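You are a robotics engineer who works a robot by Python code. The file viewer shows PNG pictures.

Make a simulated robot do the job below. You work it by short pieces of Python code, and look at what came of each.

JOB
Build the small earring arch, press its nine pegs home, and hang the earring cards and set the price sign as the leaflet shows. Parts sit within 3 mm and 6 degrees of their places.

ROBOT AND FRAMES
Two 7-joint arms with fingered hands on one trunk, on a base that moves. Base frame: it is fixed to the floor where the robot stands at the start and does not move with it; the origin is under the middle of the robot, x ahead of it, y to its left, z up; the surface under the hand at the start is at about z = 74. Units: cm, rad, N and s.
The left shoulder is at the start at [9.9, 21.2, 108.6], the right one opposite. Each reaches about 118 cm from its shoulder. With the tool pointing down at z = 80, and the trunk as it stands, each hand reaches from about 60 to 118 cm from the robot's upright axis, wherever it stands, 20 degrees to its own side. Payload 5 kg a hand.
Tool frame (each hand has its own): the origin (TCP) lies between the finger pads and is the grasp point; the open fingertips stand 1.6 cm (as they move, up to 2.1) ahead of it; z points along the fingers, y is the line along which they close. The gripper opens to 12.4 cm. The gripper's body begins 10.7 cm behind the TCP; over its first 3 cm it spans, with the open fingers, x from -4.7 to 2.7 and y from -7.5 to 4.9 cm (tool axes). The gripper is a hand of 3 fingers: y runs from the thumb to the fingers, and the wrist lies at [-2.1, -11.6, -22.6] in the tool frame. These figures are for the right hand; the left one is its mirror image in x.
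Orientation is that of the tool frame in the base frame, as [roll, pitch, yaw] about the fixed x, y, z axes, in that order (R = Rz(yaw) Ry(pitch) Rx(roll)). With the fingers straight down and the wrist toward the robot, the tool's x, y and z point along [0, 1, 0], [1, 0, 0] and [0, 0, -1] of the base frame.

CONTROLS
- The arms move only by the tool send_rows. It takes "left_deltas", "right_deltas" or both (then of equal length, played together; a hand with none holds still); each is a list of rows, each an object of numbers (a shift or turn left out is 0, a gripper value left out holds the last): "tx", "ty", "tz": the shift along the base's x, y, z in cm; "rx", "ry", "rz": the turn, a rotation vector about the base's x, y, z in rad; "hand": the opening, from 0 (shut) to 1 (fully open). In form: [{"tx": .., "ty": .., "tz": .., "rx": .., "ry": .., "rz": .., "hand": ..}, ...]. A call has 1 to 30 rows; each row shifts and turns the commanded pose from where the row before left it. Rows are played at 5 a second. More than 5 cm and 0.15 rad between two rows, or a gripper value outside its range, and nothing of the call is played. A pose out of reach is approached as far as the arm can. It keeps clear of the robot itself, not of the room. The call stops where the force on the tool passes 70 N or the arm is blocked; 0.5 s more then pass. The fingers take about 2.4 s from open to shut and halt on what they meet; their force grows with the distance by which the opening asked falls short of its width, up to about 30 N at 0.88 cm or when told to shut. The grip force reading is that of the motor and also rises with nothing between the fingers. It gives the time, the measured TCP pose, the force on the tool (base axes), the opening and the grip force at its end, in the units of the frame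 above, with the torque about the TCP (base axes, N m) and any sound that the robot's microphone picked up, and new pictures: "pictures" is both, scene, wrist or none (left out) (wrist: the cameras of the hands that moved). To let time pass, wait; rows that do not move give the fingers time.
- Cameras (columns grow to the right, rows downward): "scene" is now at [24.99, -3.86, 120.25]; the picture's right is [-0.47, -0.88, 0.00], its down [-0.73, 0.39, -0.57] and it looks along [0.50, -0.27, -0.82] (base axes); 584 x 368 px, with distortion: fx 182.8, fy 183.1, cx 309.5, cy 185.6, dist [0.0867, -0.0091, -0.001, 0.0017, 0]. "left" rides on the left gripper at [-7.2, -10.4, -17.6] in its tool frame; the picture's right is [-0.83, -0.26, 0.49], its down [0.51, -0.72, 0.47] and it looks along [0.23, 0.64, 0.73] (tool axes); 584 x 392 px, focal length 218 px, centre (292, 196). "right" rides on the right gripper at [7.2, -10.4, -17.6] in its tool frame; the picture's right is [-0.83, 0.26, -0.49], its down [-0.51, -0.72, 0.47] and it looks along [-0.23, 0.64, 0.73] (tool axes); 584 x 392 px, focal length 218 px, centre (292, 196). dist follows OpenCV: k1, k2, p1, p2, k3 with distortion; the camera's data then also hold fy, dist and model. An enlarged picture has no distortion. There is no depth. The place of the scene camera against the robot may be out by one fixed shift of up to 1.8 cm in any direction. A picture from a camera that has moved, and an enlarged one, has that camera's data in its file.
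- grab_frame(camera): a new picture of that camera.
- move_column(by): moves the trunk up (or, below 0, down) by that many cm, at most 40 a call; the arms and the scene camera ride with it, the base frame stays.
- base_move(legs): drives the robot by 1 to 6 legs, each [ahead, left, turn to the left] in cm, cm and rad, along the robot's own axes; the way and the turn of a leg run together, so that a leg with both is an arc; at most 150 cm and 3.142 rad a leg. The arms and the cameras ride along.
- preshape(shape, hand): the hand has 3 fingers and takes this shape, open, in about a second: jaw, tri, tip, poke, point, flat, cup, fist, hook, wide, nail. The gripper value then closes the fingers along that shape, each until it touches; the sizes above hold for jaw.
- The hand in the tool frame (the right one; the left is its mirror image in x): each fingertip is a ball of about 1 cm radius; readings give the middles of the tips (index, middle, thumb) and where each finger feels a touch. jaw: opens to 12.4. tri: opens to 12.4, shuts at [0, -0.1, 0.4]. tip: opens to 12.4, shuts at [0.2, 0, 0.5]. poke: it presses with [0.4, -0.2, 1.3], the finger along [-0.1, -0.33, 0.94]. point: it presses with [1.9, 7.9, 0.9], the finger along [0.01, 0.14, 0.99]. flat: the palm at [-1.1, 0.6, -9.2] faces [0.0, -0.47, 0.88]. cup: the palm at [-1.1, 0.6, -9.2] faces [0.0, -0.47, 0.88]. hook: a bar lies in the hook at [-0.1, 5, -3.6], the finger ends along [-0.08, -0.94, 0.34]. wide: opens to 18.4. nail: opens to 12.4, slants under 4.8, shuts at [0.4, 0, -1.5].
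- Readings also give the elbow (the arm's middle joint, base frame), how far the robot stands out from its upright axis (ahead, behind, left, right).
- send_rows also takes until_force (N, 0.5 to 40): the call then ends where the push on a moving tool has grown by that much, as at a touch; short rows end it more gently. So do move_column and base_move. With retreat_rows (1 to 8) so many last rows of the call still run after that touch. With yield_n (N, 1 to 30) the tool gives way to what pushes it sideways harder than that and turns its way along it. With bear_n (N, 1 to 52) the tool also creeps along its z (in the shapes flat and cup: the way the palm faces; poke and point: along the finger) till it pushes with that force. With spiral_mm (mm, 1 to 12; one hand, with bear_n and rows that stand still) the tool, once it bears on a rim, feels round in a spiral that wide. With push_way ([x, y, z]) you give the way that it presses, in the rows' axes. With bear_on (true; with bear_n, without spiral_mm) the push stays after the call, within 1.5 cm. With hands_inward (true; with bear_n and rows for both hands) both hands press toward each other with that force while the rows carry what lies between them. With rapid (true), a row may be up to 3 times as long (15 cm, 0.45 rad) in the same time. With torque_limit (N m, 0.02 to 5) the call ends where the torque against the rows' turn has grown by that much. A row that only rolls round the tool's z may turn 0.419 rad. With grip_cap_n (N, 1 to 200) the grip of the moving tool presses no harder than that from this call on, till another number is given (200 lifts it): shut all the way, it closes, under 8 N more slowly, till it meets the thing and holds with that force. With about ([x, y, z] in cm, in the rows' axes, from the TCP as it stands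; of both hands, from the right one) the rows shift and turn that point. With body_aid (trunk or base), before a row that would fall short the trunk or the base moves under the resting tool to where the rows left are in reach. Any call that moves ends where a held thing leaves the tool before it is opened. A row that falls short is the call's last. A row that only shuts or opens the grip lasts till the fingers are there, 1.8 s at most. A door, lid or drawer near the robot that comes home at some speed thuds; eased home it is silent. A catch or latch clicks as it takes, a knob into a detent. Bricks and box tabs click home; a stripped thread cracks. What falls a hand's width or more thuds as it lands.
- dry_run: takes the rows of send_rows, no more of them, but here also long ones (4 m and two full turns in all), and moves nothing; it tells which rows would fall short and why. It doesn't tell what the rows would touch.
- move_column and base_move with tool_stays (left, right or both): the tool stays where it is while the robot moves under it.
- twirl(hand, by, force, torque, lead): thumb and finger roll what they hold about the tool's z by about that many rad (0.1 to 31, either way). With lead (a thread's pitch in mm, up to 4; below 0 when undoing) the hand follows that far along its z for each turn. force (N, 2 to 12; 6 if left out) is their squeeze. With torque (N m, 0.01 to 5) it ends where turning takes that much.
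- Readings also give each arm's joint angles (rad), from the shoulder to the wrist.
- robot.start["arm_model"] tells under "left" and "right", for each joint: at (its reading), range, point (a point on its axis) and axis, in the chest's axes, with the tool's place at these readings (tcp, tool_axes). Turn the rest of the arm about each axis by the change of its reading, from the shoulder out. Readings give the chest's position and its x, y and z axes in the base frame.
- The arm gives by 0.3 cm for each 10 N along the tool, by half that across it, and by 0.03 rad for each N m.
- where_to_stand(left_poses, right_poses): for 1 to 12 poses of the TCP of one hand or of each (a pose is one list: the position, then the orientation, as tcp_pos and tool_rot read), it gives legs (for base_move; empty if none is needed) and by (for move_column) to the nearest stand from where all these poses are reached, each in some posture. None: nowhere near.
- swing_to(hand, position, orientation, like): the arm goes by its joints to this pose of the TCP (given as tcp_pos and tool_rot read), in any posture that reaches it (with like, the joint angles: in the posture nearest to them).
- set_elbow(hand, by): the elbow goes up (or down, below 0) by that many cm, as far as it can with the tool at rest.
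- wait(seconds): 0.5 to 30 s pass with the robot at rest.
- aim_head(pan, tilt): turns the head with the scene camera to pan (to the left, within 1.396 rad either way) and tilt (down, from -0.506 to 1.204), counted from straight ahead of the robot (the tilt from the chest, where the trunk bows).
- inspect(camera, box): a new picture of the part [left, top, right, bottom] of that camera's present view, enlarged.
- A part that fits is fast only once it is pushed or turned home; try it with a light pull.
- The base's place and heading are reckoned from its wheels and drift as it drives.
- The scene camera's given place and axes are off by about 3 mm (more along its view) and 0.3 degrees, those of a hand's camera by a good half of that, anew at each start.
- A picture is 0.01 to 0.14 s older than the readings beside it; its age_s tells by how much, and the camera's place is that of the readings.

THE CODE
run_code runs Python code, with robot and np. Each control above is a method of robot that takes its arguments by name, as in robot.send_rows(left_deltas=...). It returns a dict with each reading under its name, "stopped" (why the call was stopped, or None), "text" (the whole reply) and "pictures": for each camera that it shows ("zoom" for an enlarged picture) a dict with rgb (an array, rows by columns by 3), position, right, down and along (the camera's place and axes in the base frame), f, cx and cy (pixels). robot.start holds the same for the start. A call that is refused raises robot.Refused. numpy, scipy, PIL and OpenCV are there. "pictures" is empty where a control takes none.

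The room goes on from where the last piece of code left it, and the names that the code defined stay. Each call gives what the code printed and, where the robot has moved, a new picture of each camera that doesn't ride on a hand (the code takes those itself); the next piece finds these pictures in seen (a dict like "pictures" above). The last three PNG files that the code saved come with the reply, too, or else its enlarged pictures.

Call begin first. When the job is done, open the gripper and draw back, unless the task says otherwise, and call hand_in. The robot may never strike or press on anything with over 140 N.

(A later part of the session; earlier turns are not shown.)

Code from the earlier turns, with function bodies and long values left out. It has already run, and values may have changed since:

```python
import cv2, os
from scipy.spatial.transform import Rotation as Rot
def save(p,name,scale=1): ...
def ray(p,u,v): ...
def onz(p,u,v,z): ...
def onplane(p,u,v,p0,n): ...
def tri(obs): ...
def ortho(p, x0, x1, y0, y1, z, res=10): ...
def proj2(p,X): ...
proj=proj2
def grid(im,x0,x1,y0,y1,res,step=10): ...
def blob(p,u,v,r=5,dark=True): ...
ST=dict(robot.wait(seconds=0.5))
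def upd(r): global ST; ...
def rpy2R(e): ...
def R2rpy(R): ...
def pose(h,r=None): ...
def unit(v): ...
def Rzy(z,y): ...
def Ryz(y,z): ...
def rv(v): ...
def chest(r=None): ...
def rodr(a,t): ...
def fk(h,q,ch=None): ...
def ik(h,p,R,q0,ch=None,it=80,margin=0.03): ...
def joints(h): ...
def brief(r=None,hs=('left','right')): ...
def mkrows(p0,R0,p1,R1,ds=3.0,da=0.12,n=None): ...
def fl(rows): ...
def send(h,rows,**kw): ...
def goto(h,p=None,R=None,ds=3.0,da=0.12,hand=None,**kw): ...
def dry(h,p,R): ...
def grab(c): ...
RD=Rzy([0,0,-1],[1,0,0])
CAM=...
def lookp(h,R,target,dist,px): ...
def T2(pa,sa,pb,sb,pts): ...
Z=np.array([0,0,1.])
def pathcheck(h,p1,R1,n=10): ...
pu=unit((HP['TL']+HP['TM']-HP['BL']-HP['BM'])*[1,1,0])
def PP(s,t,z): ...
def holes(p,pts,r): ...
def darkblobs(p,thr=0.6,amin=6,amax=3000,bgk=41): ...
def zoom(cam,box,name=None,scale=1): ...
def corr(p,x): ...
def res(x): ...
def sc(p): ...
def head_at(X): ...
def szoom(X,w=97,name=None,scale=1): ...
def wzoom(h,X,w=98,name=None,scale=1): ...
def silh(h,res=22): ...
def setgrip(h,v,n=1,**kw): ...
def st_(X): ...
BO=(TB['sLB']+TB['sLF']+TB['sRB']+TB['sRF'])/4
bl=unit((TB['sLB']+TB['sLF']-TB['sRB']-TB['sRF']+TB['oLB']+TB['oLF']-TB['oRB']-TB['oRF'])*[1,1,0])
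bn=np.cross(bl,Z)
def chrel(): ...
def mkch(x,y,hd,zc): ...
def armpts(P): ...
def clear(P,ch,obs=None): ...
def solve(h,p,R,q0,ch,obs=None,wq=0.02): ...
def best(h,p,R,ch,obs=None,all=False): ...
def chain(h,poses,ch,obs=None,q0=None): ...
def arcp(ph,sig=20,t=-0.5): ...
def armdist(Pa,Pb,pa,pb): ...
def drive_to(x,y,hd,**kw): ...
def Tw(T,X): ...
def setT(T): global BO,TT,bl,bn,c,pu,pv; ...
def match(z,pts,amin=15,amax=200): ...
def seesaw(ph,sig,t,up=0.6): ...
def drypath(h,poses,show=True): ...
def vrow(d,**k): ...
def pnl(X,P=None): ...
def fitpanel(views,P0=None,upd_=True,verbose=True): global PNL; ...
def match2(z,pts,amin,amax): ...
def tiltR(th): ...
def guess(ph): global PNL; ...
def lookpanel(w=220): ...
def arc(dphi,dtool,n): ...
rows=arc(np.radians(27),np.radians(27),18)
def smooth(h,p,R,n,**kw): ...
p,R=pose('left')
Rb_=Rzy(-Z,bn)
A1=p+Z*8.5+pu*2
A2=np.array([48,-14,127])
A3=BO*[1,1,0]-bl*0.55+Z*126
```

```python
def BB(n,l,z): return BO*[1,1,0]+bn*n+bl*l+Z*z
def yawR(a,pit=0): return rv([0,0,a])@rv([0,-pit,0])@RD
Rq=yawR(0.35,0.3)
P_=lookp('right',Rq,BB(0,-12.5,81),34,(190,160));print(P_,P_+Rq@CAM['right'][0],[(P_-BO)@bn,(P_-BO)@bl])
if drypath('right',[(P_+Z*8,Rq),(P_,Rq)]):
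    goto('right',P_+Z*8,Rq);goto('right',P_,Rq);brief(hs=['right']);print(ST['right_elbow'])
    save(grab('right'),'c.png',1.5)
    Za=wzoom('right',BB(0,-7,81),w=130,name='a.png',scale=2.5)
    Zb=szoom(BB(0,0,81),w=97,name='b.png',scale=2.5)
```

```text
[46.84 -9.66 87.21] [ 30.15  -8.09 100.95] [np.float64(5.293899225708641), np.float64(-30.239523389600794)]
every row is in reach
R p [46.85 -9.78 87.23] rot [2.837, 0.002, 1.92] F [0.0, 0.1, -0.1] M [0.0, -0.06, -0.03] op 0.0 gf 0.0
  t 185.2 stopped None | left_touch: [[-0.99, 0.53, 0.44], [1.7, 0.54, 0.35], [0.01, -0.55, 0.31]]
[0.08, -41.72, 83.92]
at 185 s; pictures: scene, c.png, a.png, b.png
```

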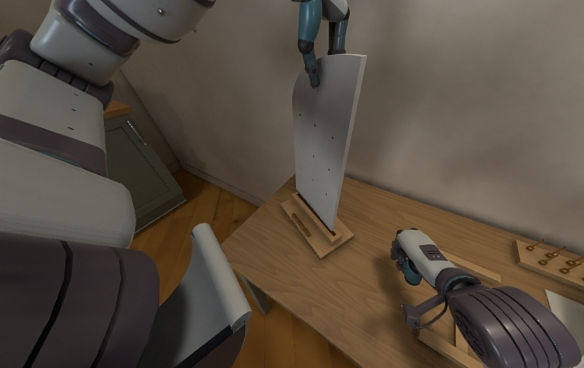

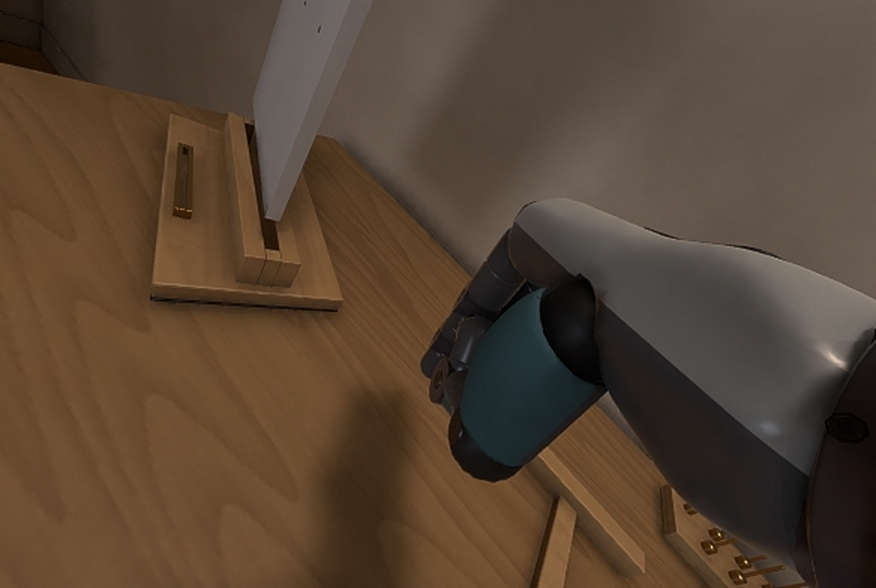

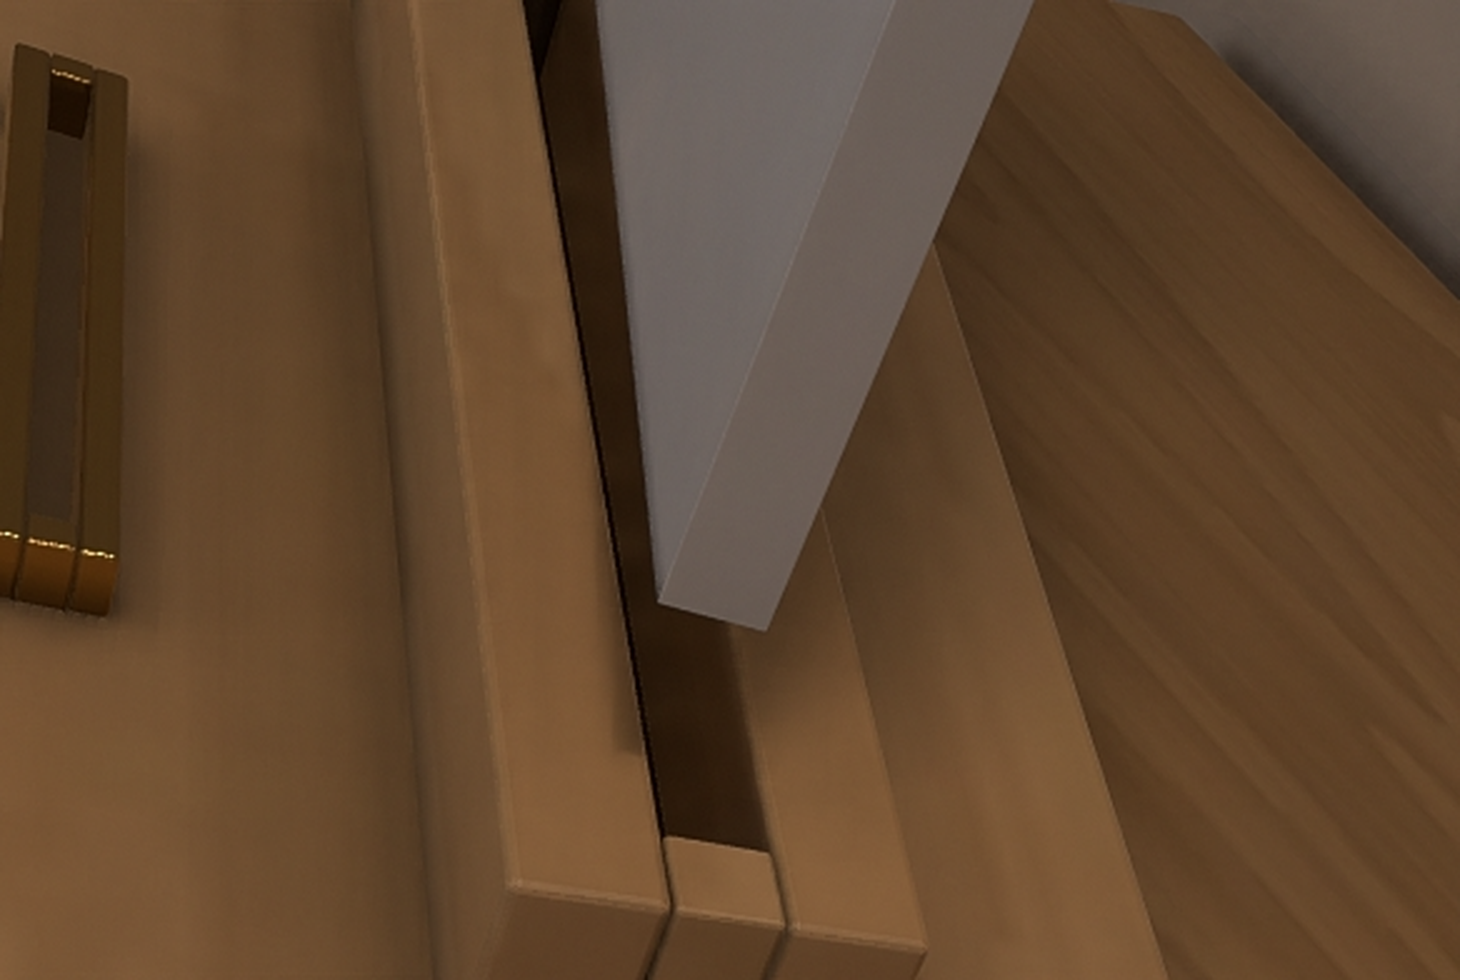

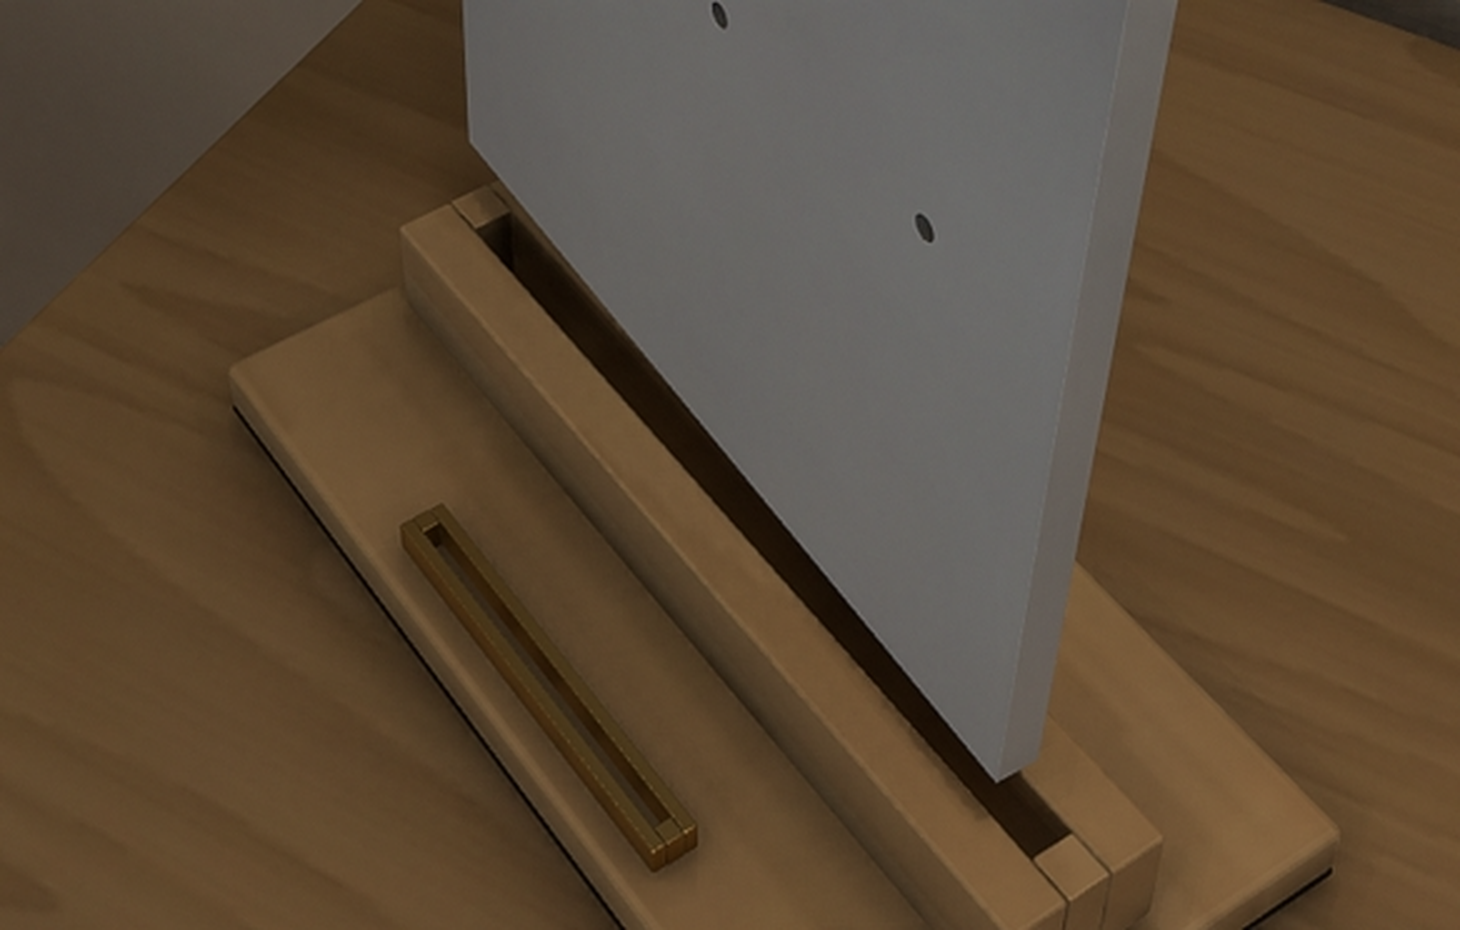

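```python
def nl(X): X=np.array(X);return np.array([(X-BO)@bn,(X-BO)@bl,X[2]])
for k,(a,b) in {'sRF':((665,836),(1034,858)),'sRB':((769,853),(1072,835)),'pRF':((659,601),(998,782)),'pRB':((766,631),(1037,761))}.items():
    X,e=tri([(Za,a[0]/2.5,a[1]/2.5),(Zb,b[0]/2.5,b[1]/2.5)]);print(k,nl(X),np.round(e,2))
print('sLF',nl(onz(Zb,476/2.5,229/2.5,79.8)),'sRF',nl(onz(Zb,1034/2.5,858/2.5,79.8)),nl(onz(Za,665/2.5,836/2.5,79.8)))
Zc=wzoom('left',BB(0,0,81),w=110,name='a.png',scale=2.5)
Zd=wzoom('right',BB(0,12,81),w=98,name='b.png',scale=2.5)
```

```text
sRF [ -0.78 -12.68  79.66] [0.37 0.37]
sRB [  0.41 -12.68  79.64] [0.32 0.32]
pRF [ -1.54 -11.95  82.58] [0.35 0.35]
pRB [ -0.36 -11.95  82.48] [0.32 0.32]
sLF [-0.51 12.58 79.8 ] sRF [ -0.44 -12.64  79.8 ] [ -1.22 -13.09  79.8 ]
at 185 s; pictures: a.png, b.png
```

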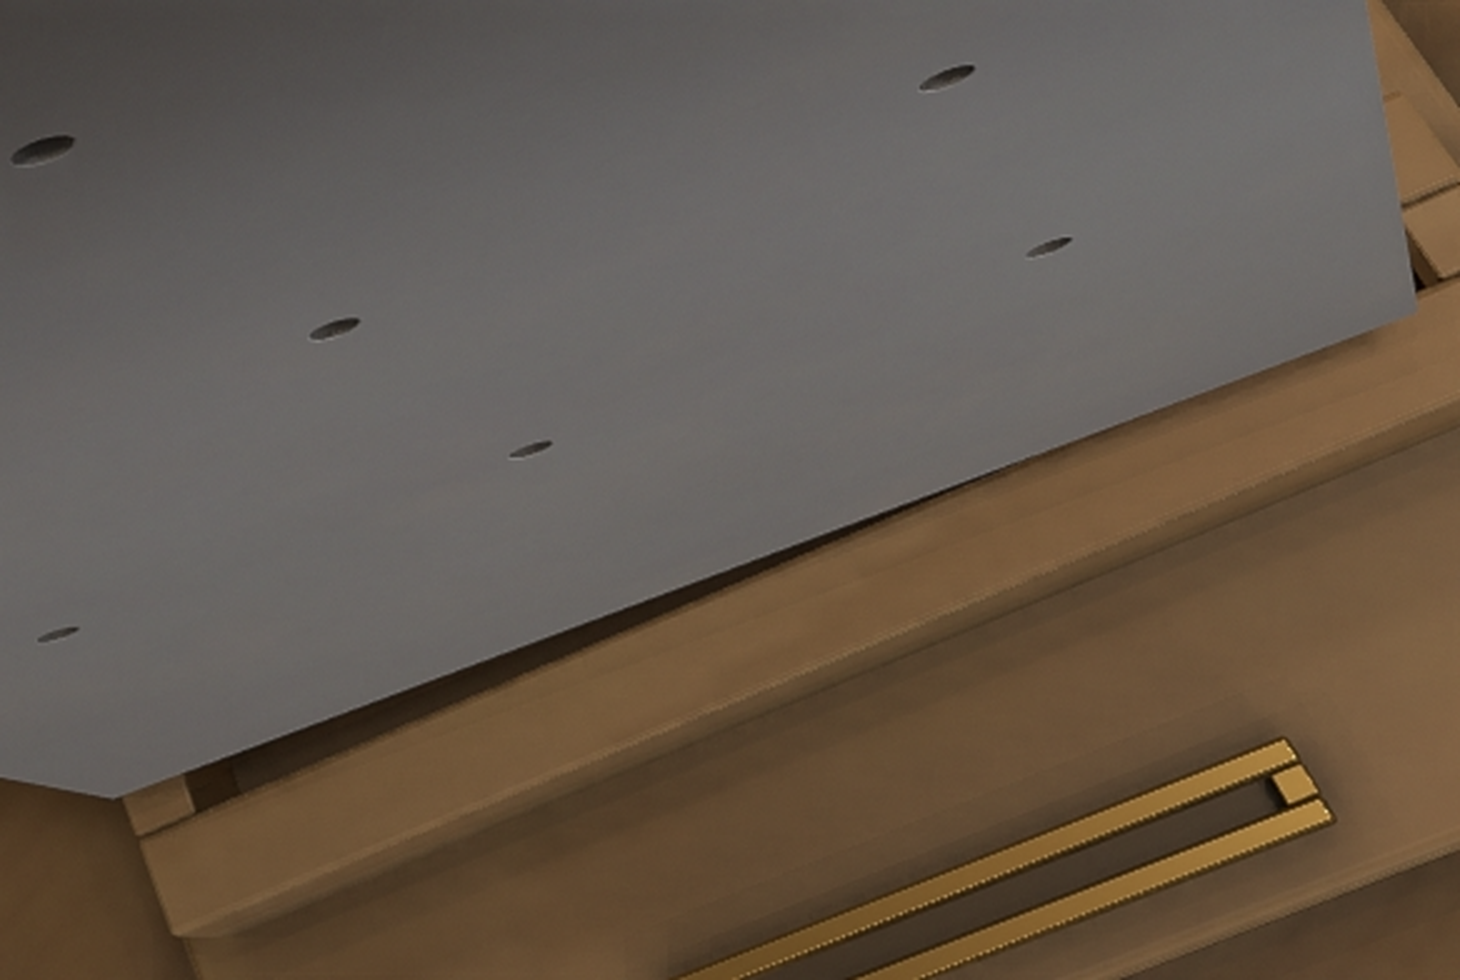

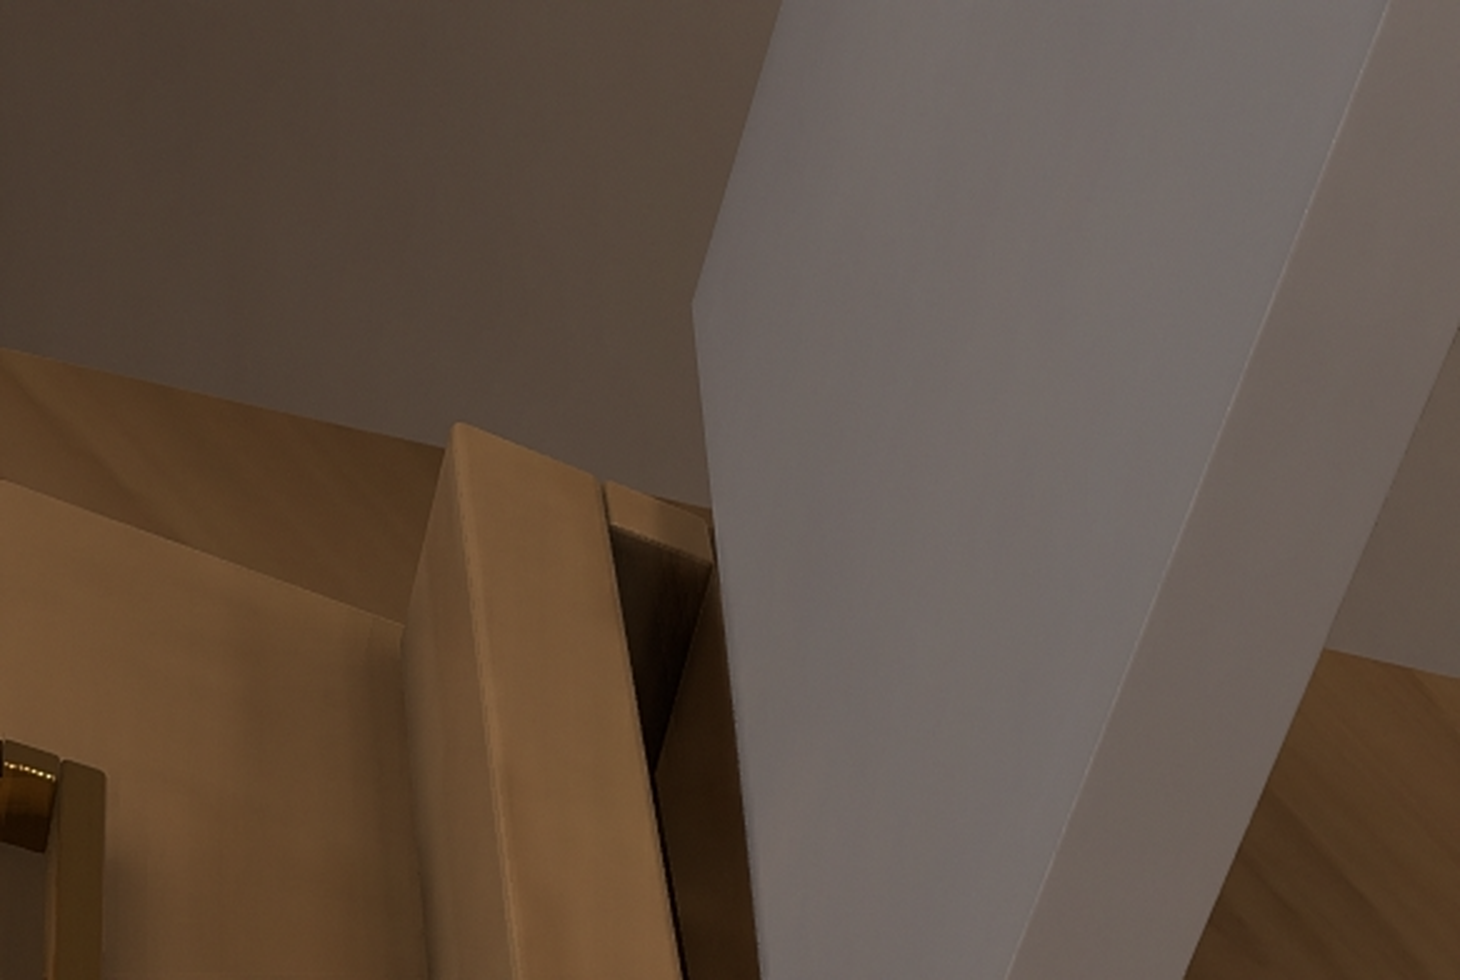

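```python
def shifted(p,X,u,v):
    o,d=ray(p,u,v);X=np.array(X);e=(X-o)-d*((X-o)@d);q=dict(p);q['position']=o+e;return q
sRF=BB(-0.61,-12.68,79.8);sLF=BB(-0.61,12.68,79.8)
def rel(obs,ref):
    o=[(shifted(p,ref,a[0]/s,a[1]/s),b[0]/s,b[1]/s) for p,s,a,b in obs]
    X,e=tri(o);print(nl(X)-nl(ref),np.round(e,2));return nl(X)-nl(ref)
dR=rel([(Za,2.5,(665,836),(659,601)),(Zb,2.5,(1034,858),(998,782)),(Zc,2.5,(1442,280),(1416,313))],sRF)
dL=rel([(Zd,2.5,(611,525),(692,302)),(Zb,2.5,(476,229),(470,141)),(Zc,2.5,(195,812),(117,800))],sLF)
```

```text
[-0.71  0.84  2.81] [0.04 0.06 0.04]
[0.25 0.4  3.11] [0.03 0.01 0.02]
at 185 s; pictures: none, as the robot has not moved
```

```python
p,R=pose('left')
b=0.013
smooth('left',p+bn*0.23-bl*(0.62+43*b)-Z*2.05,rv(bn*b)@rv(Z*0.0384)@R,10);upd(robot.wait(seconds=1.5));brief(hs=['left'])
def crop(p,X,w,h,scale):
    u,v=proj(p,X)[0];u0=int(round(u-w/2));v0=int(round(v-h/2))
    im=np.asarray(p['rgb']).astype(np.uint8)
    M=np.array([[scale,0,-u0*scale+(scale-1)/2],[0,scale,-v0*scale+(scale-1)/2]],float)
    out=cv2.warpAffine(im,M,(int(w*scale),int(h*scale)),flags=cv2.INTER_CUBIC)
    q=dict(p);q['rgb']=out;q['f']=p['f']*scale;q['cx']=(p['cx']-u0)*scale;q['cy']=(p['cy']-v0)*scale
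    if 'fy' in p: q['fy']=p['fy']*scale
    return q
def bright(im,tgt=125):
    im=np.asarray(im).astype(np.float32);k=min(tgt/max(np.percentile(im.mean(2),60),1),3)
    return (255*np.clip(im*k/255,0,1)).astype(np.uint8)
def sheet(ps,ncol,name='a.png',ticks=True):
    # tiles of equal size; returns views whose pixel coordinates are those of the sheet
    h,w=ps[0]['rgb'].shape[:2];nrow=(len(ps)+ncol-1)//ncol;out=np.zeros((h*nrow,w*ncol,3),np.uint8);vs=[]
    for i,p in enumerate(ps):
        r_,c_=divmod(i,ncol);out[r_*h:(r_+1)*h,c_*w:(c_+1)*w]=bright(p['rgb'])
        q=dict(p);q['cx']=p['cx']+c_*w;q['cy']=p['cy']+r_*h;vs.append(q)
    save(out,name);return vs
def slotviews():
    ps=[]
    for X in(sRF,sLF):
        ps+=[crop(wzoom('right',X),X+(bn*0.9),160,150,3),crop(szoom(X),X,120,112.5,4),crop(wzoom('left',X),X,120,112.5,4)]
    return sheet(ps,3)
SV=slotviews()
```

```text
L p [ 58.82  16.74 123.81] rot [3.138, -0.019, 1.0] F [0.1, -0.5, -6.5] M [-0.07, -0.01, -0.02] op 0.63 gf 30.0
  t 189.0 stopped None | left_mean force: [0.09, 0.04, -6.64] | left_touch: [[-1.01, 0.5, 0.32], [1.67, 0.64, 0.4], [-0.02, -0.57, 0.33]] | right_mean force: [0.1, -0.21, 0.37]
at 189 s; pictures: scene, a.png
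```

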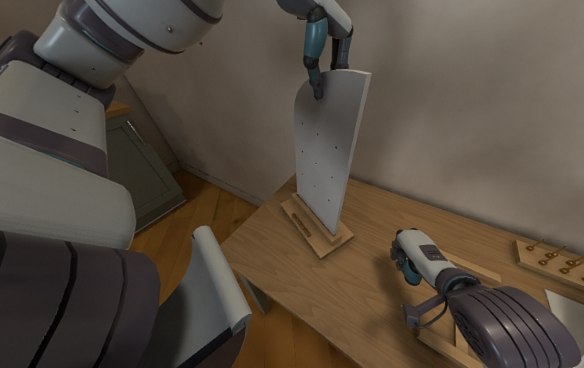

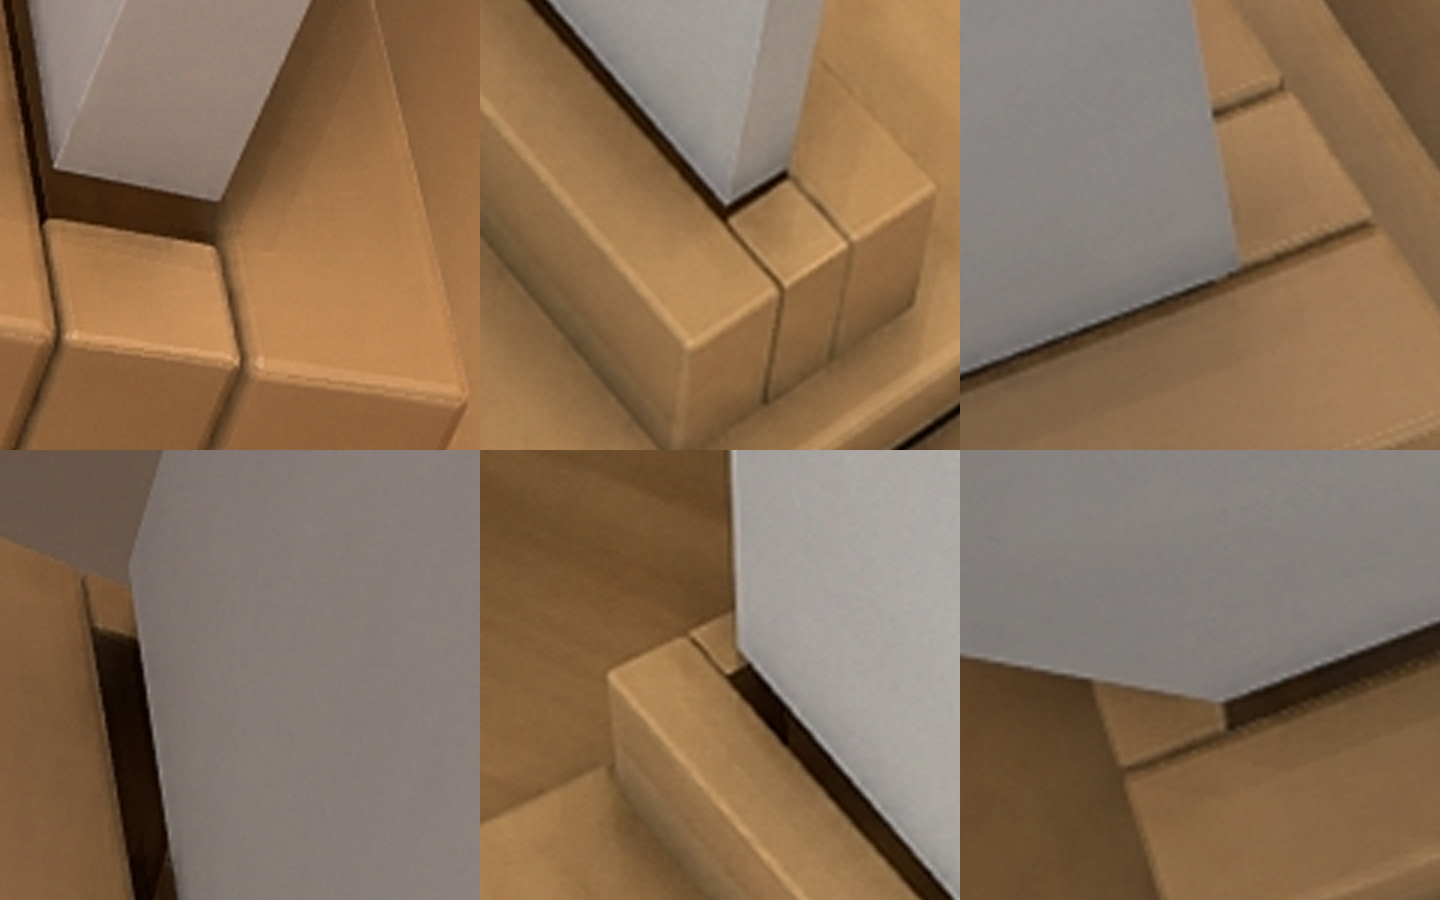

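```python
oR=BB(-0.61,-13.96,79.8)
X,e=tri([(shifted(SV[0],sRF,46,219),54,167),(shifted(SV[1],sRF,727,218),728,204),(shifted(SV[2],oR,1373,224),1240,267)]);print(nl(X)-nl(sRF),e)
dL=rel([(SV[3],1,(94,629),(130,565)),(SV[4],1,(731,675),(739,650)),(SV[5],1,(1226,731),(1222,702))],sLF)
```

```text
[-0.06 -0.03  0.53] [0.032201178497711105, 0.03165840862324514, 0.04362216702833084]
[ 0.07 -0.39  0.99] [0.04 0.08 0.05]
at 189 s; pictures: none, as the robot has not moved
```

```python
w=Z*0.005
send('left',[dict(**vrow((bl*0.2+bn*0.02-Z*0.25)/3),rz=0.005/3)]*3+[{},{},{}]);brief(hs=['left'])
SV=slotviews()
```

```text
L p [ 59.    16.93 123.67] rot [3.136, -0.017, 1.01] F [-0.1, -0.5, -6.6] M [-0.06, -0.01, 0.02] op 0.63 gf 30.2
  t 190.3 stopped None | left_mean force: [-0.26, 0.2, -6.55] | left_touch: [[-1.01, 0.47, 0.48], [1.74, 0.57, 0.37], [0.05, -0.64, 0.29]] | right_mean force: [0.2, 0.19, 0.17]
at 190 s; pictures: scene, a.png
```

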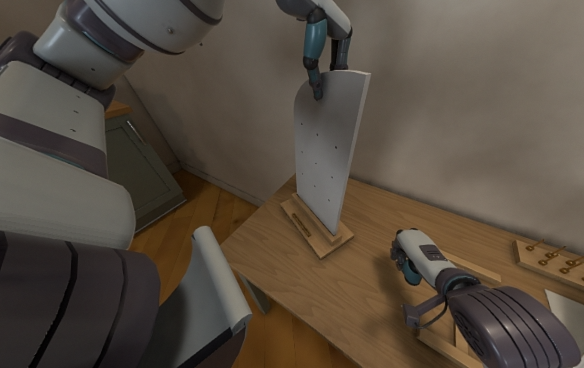

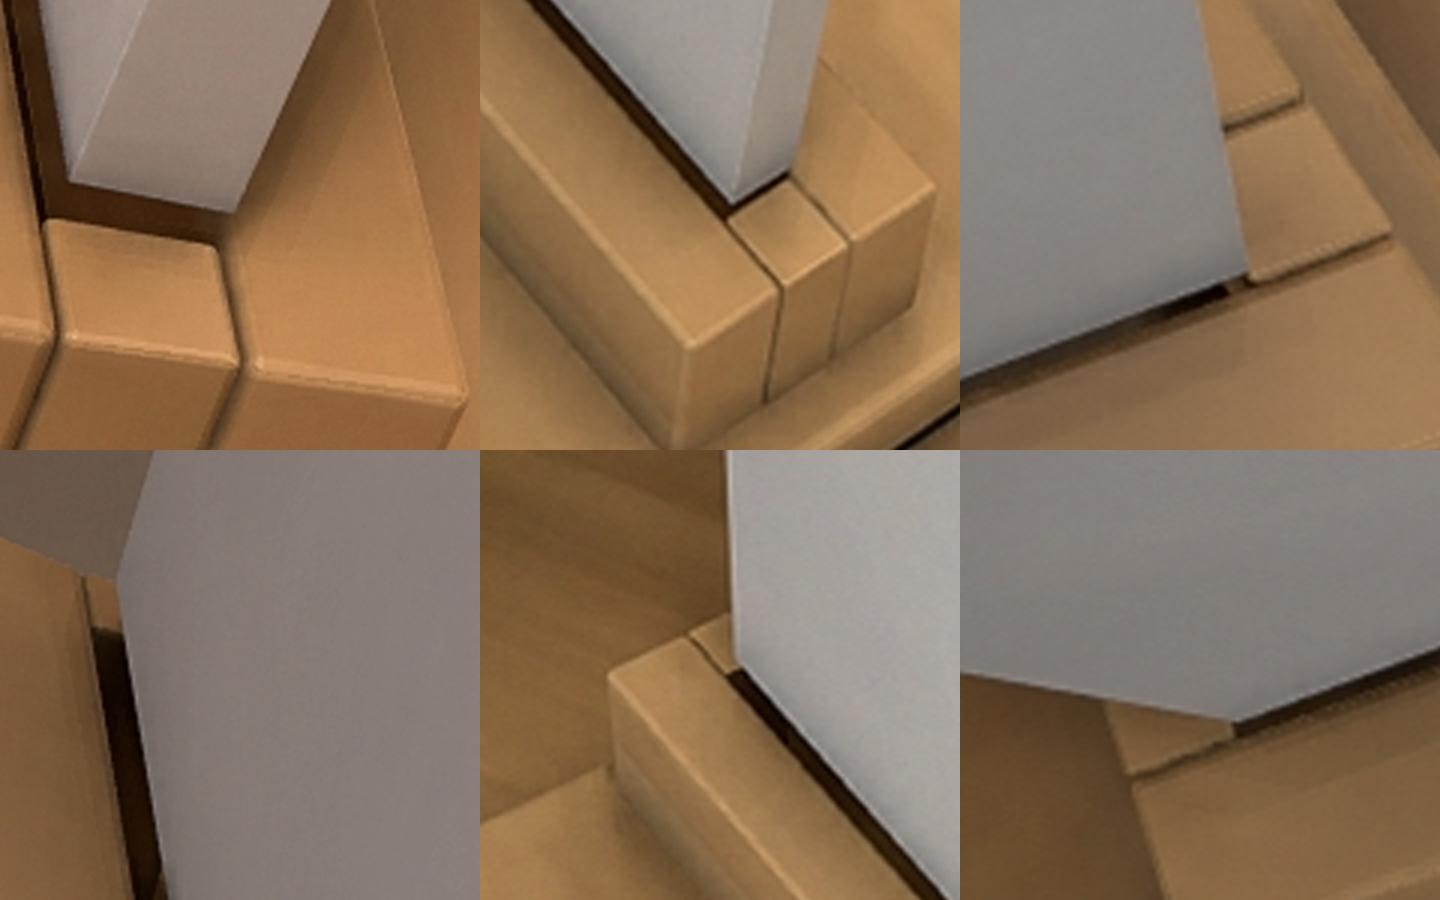

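```python
dR=rel([(SV[0],1,(46,219),(69,181)),(SV[1],1,(727,218),(732,203)),(SV[2],1,(1253,285),(1247,273))],sRF)
dL=rel([(SV[3],1,(94,629),(118,582)),(SV[4],1,(731,675),(736,659)),(SV[5],1,(1236,738),(1234,721))],sLF)
```

```text
[0.05 0.   0.4 ] [0.02 0.02 0.01]
[ 0.03 -0.29  0.71] [0.04 0.06 0.03]
at 190 s; pictures: none, as the robot has not moved
```

```python
send('left',[vrow(bl*0.14-bn*0.02),{},{}])
send('left',[{'tz':-0.08}]*20,until_force=3);brief(hs=['left'])
SV=slotviews()
```

```text
L p [ 59.02  17.02 122.13] rot [3.136, -0.017, 1.01] F [0.4, -0.7, -6.5] M [-0.09, 0.01, -0.03] op 0.63 gf 30.3
  t 195.5 stopped None | left_touch: [[-0.92, 0.44, 0.46], [1.66, 0.54, 0.43], [0.06, -0.61, 0.16]]
at 196 s; pictures: scene, a.png
```

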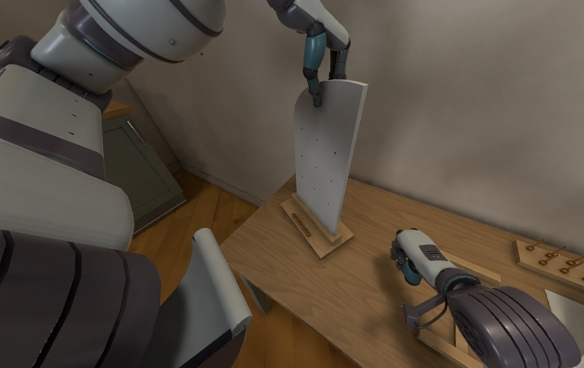

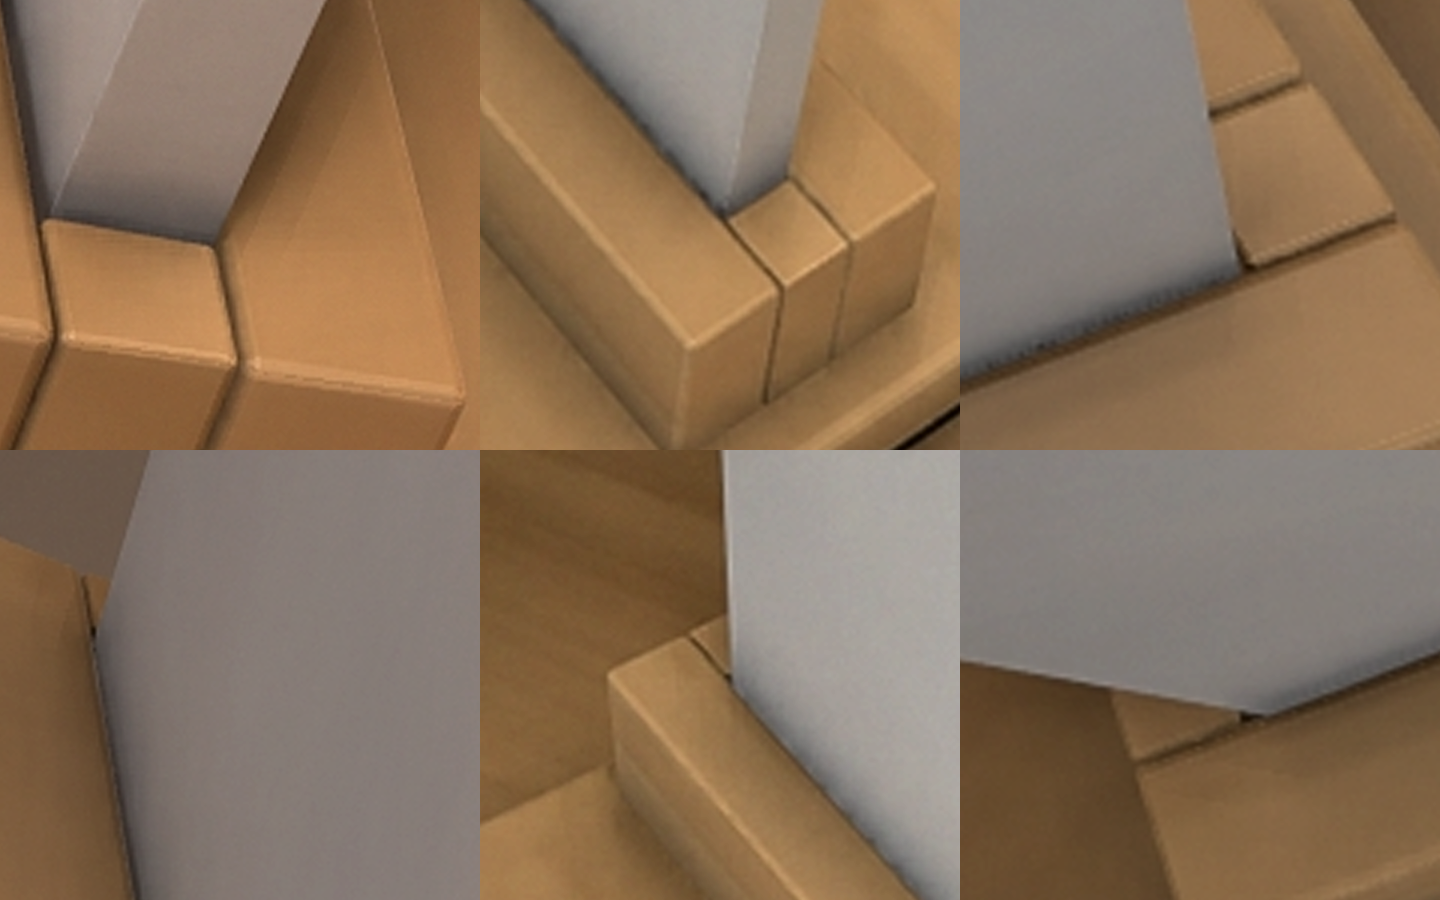

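```python
w=-bn*0.0125/8
send('left',[dict(**vrow((bl*0.6-Z*1.2)/8),rx=w[0],ry=w[1])]*8,until_force=5);brief(hs=['left'])
send('left',[{'tz':-0.1}]*20,until_force=9);brief(hs=['left'])
upd(robot.wait(seconds=0.5));brief(hs=['left'])
SV=slotviews()
```

```text
L p [ 59.46  17.55 120.86] rot [3.136, -0.004, 1.009] F [0.4, 1.0, -6.4] M [0.0, -0.02, 0.0] op 0.63 gf 30.4
  t 197.6 stopped None | left_touch: [[-0.92, 0.52, 0.36], [1.6, 0.68, 0.42], [-0.03, -0.61, 0.3]]
STOP: stopped in row 16 (left hand): the force on the tool changed by as much as was asked; the commanded pose now lies on the row's line, as far along as the tool got
L p [ 59.45  17.49 119.87] rot [3.136, -0.006, 1.009] F [0.0, -0.7, -5.0] M [0.03, -0.04, 0.0] op 0.63 gf 29.8
  t 201.3 stopped stopped in row 16 (left hand): the force on the tool changed by as much as was asked; the commanded pose now lies on the row's line, as far along as the tool got | left_touch: [[-0.9, 0.47, 0.41], [1.62, 0.58, 0.4], [-0.02, -0.62, 0.31]] | stopped in row 16 (left hand): the force on the tool changed by as much as was asked; the commanded pose now lies on the row's line, as far along as the tool got
L p [ 59.46  17.49 119.87] rot [3.136, -0.006, 1.009] F [-1.0, -0.8, -4.7] M [-0.01, -0.02, 0.01] op 0.63 gf 29.4
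  t 201.8 stopped None | left_mean force: [-0.23, -0.31, -3.99] | left_touch: [[-0.88, 0.52, 0.46], [1.6, 0.51, 0.44], [-0.05, -0.65, 0.31]] | right_mean force: [0.09, 0.12, -0.01]
at 202 s; pictures: scene, a.png
```

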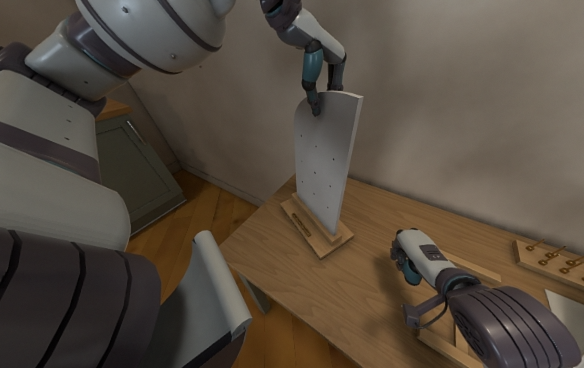

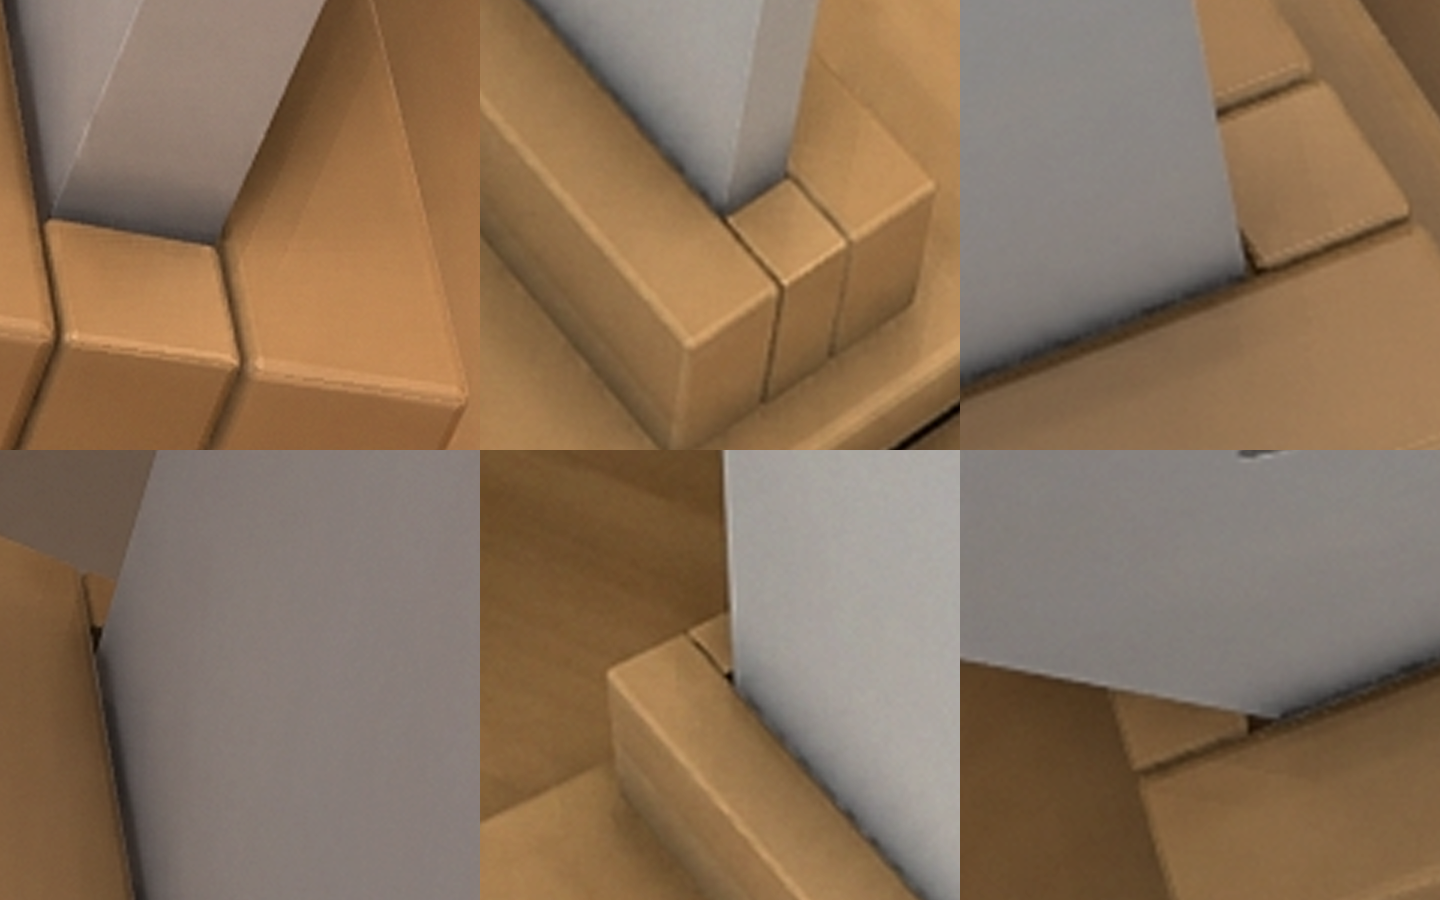

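```python
send('left',[{'tz':-0.1}]*6+[{},{}]);brief(hs=['left'])
send('left',[{'tz':0.1}]*3+[{},{}]);brief(hs=['left'])
send('left',[{'hand':0.15},{},{'hand':0.3},{},{'hand':0.4},{}]);brief(hs=['left'])
Rm=np.stack([Z,bl,np.cross(Z,bl)],1);PNL=[BB(-0.6,0,100),Rm]
P=fitpanel([(szoom(PNL[0],w=130),12,400),(wzoom('left',PNL[0],w=170),5,300)]);print(nl(P[0]),P[1][:,0]@bn,P[1][:,0]@bl,P[1][:,1]@bn)
```

```text
L p [ 59.29  17.48 119.81] rot [3.132, -0.006, 1.008] F [0.5, 1.3, 6.1] M [-0.01, -0.03, -0.01] op 0.63 gf 29.9
  t 203.5 stopped None | left_mean force: [0.36, 0.79, 6.34] | left_touch: [[-0.95, 0.45, 0.38], [1.68, 0.63, 0.32], [0.16, -0.67, 0.28]] | right_mean force: [-0.65, -0.56, -0.6]
L p [ 59.29  17.52 119.83] rot [3.134, -0.004, 1.007] F [-0.8, -0.7, 0.0] M [0.01, -0.02, -0.01] op 0.61 gf 29.8
  t 204.6 stopped None | left_mean force: [-0.76, -0.98, 0.57] | left_touch: [[-0.89, 0.56, 0.38], [1.68, 0.6, 0.34], [0.13, -0.56, 0.25]] | right_mean force: [-0.14, -0.3, -0.04]
L p [ 59.32  17.52 119.86] rot [3.137, -0.004, 1.008] F [-0.6, 0.0, -0.2] M [0.0, -0.02, 0.02] op 4.87 gf 0.1
  t 208.4 stopped None | left_mean force: [-0.06, -0.05, -0.28] | right_mean force: [-0.05, -0.21, -0.12]
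fit n [9, 7] rms 3.6 mid [ 58.67  18.49 100.48] up [0.011, 0.0, 1.0] left [0.559, 0.829, -0.006]
[ -0.9   -0.34 100.48] 0.008694252075946492 0.00635533926089583 -0.008427683885031387
at 208 s; pictures: scene, 341_zoom.png, 343_zoom.png
```

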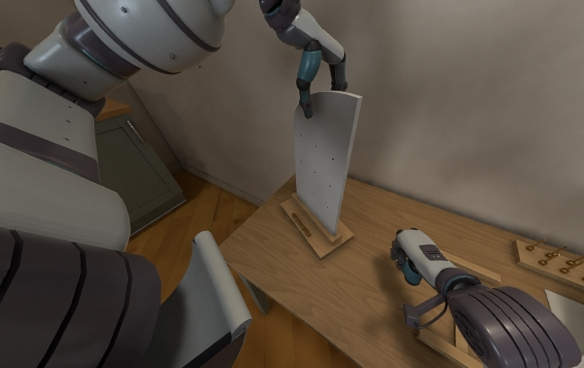

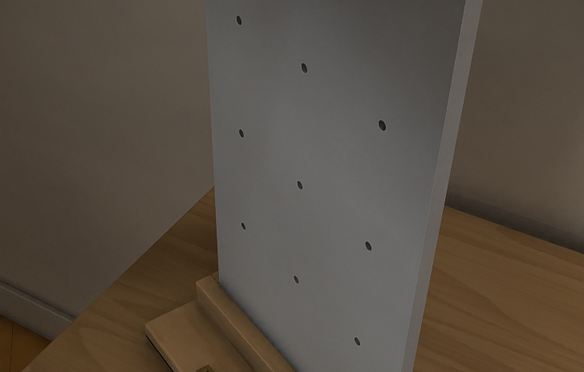

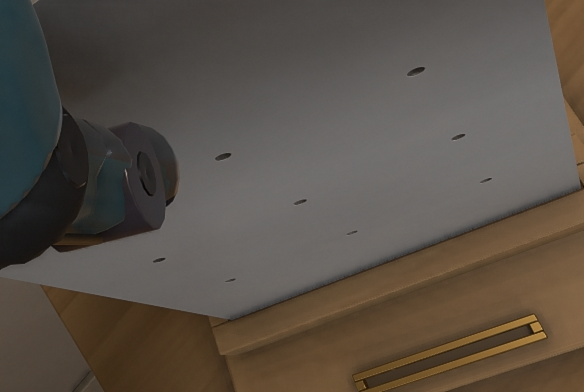

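```python
p,R=pose('left')
send('left',[{'tz':1.5}]*7);brief(hs=['left'])
goto('left',BB(-18,18,128),R);brief(hs=['left'])
pc=PP(31,-33,79)
head_at(pc);ZG1=szoom(pc,w=75,name='a.png',scale=2.5)
Rq=yawR(-1.0,0.15)
P_=lookp('right',Rq,pc,36,(200,170));print(P_,st_(P_),st_(P_+Rq@CAM['right'][0]))
drypath('right',[(pose('right')[0]+Z*8,pose('right')[1]),(P_,Rq)]);pathcheck('right',P_,Rq)
```

```text
L p [ 59.32  17.59 129.96] rot [3.137, -0.005, 1.008] F [1.0, 1.0, -0.2] M [0.02, 0.01, -0.02] op 4.91 gf 0.0
  t 210.4 stopped None | 
L p [ 55.01  43.24 128.09] rot [3.135, -0.006, 1.007] F [0.0, -0.9, -0.9] M [-0.01, 0.03, -0.01] op 4.91 gf 0.1
  t 213.0 stopped None | 
[ 56.89 -65.16  88.87] [ 13.48 -33.38  88.87] [ 10.07 -18.99 104.72]
every row is in reach
q [ 1.16  0.45 -0.42  1.59  0.08 -1.51  0.8 ] err 0.0 elbow [  6.76 -48.7   91.82] wrist [ 47.09 -53.84 109.45]
at 215 s; pictures: scene, a.png
```

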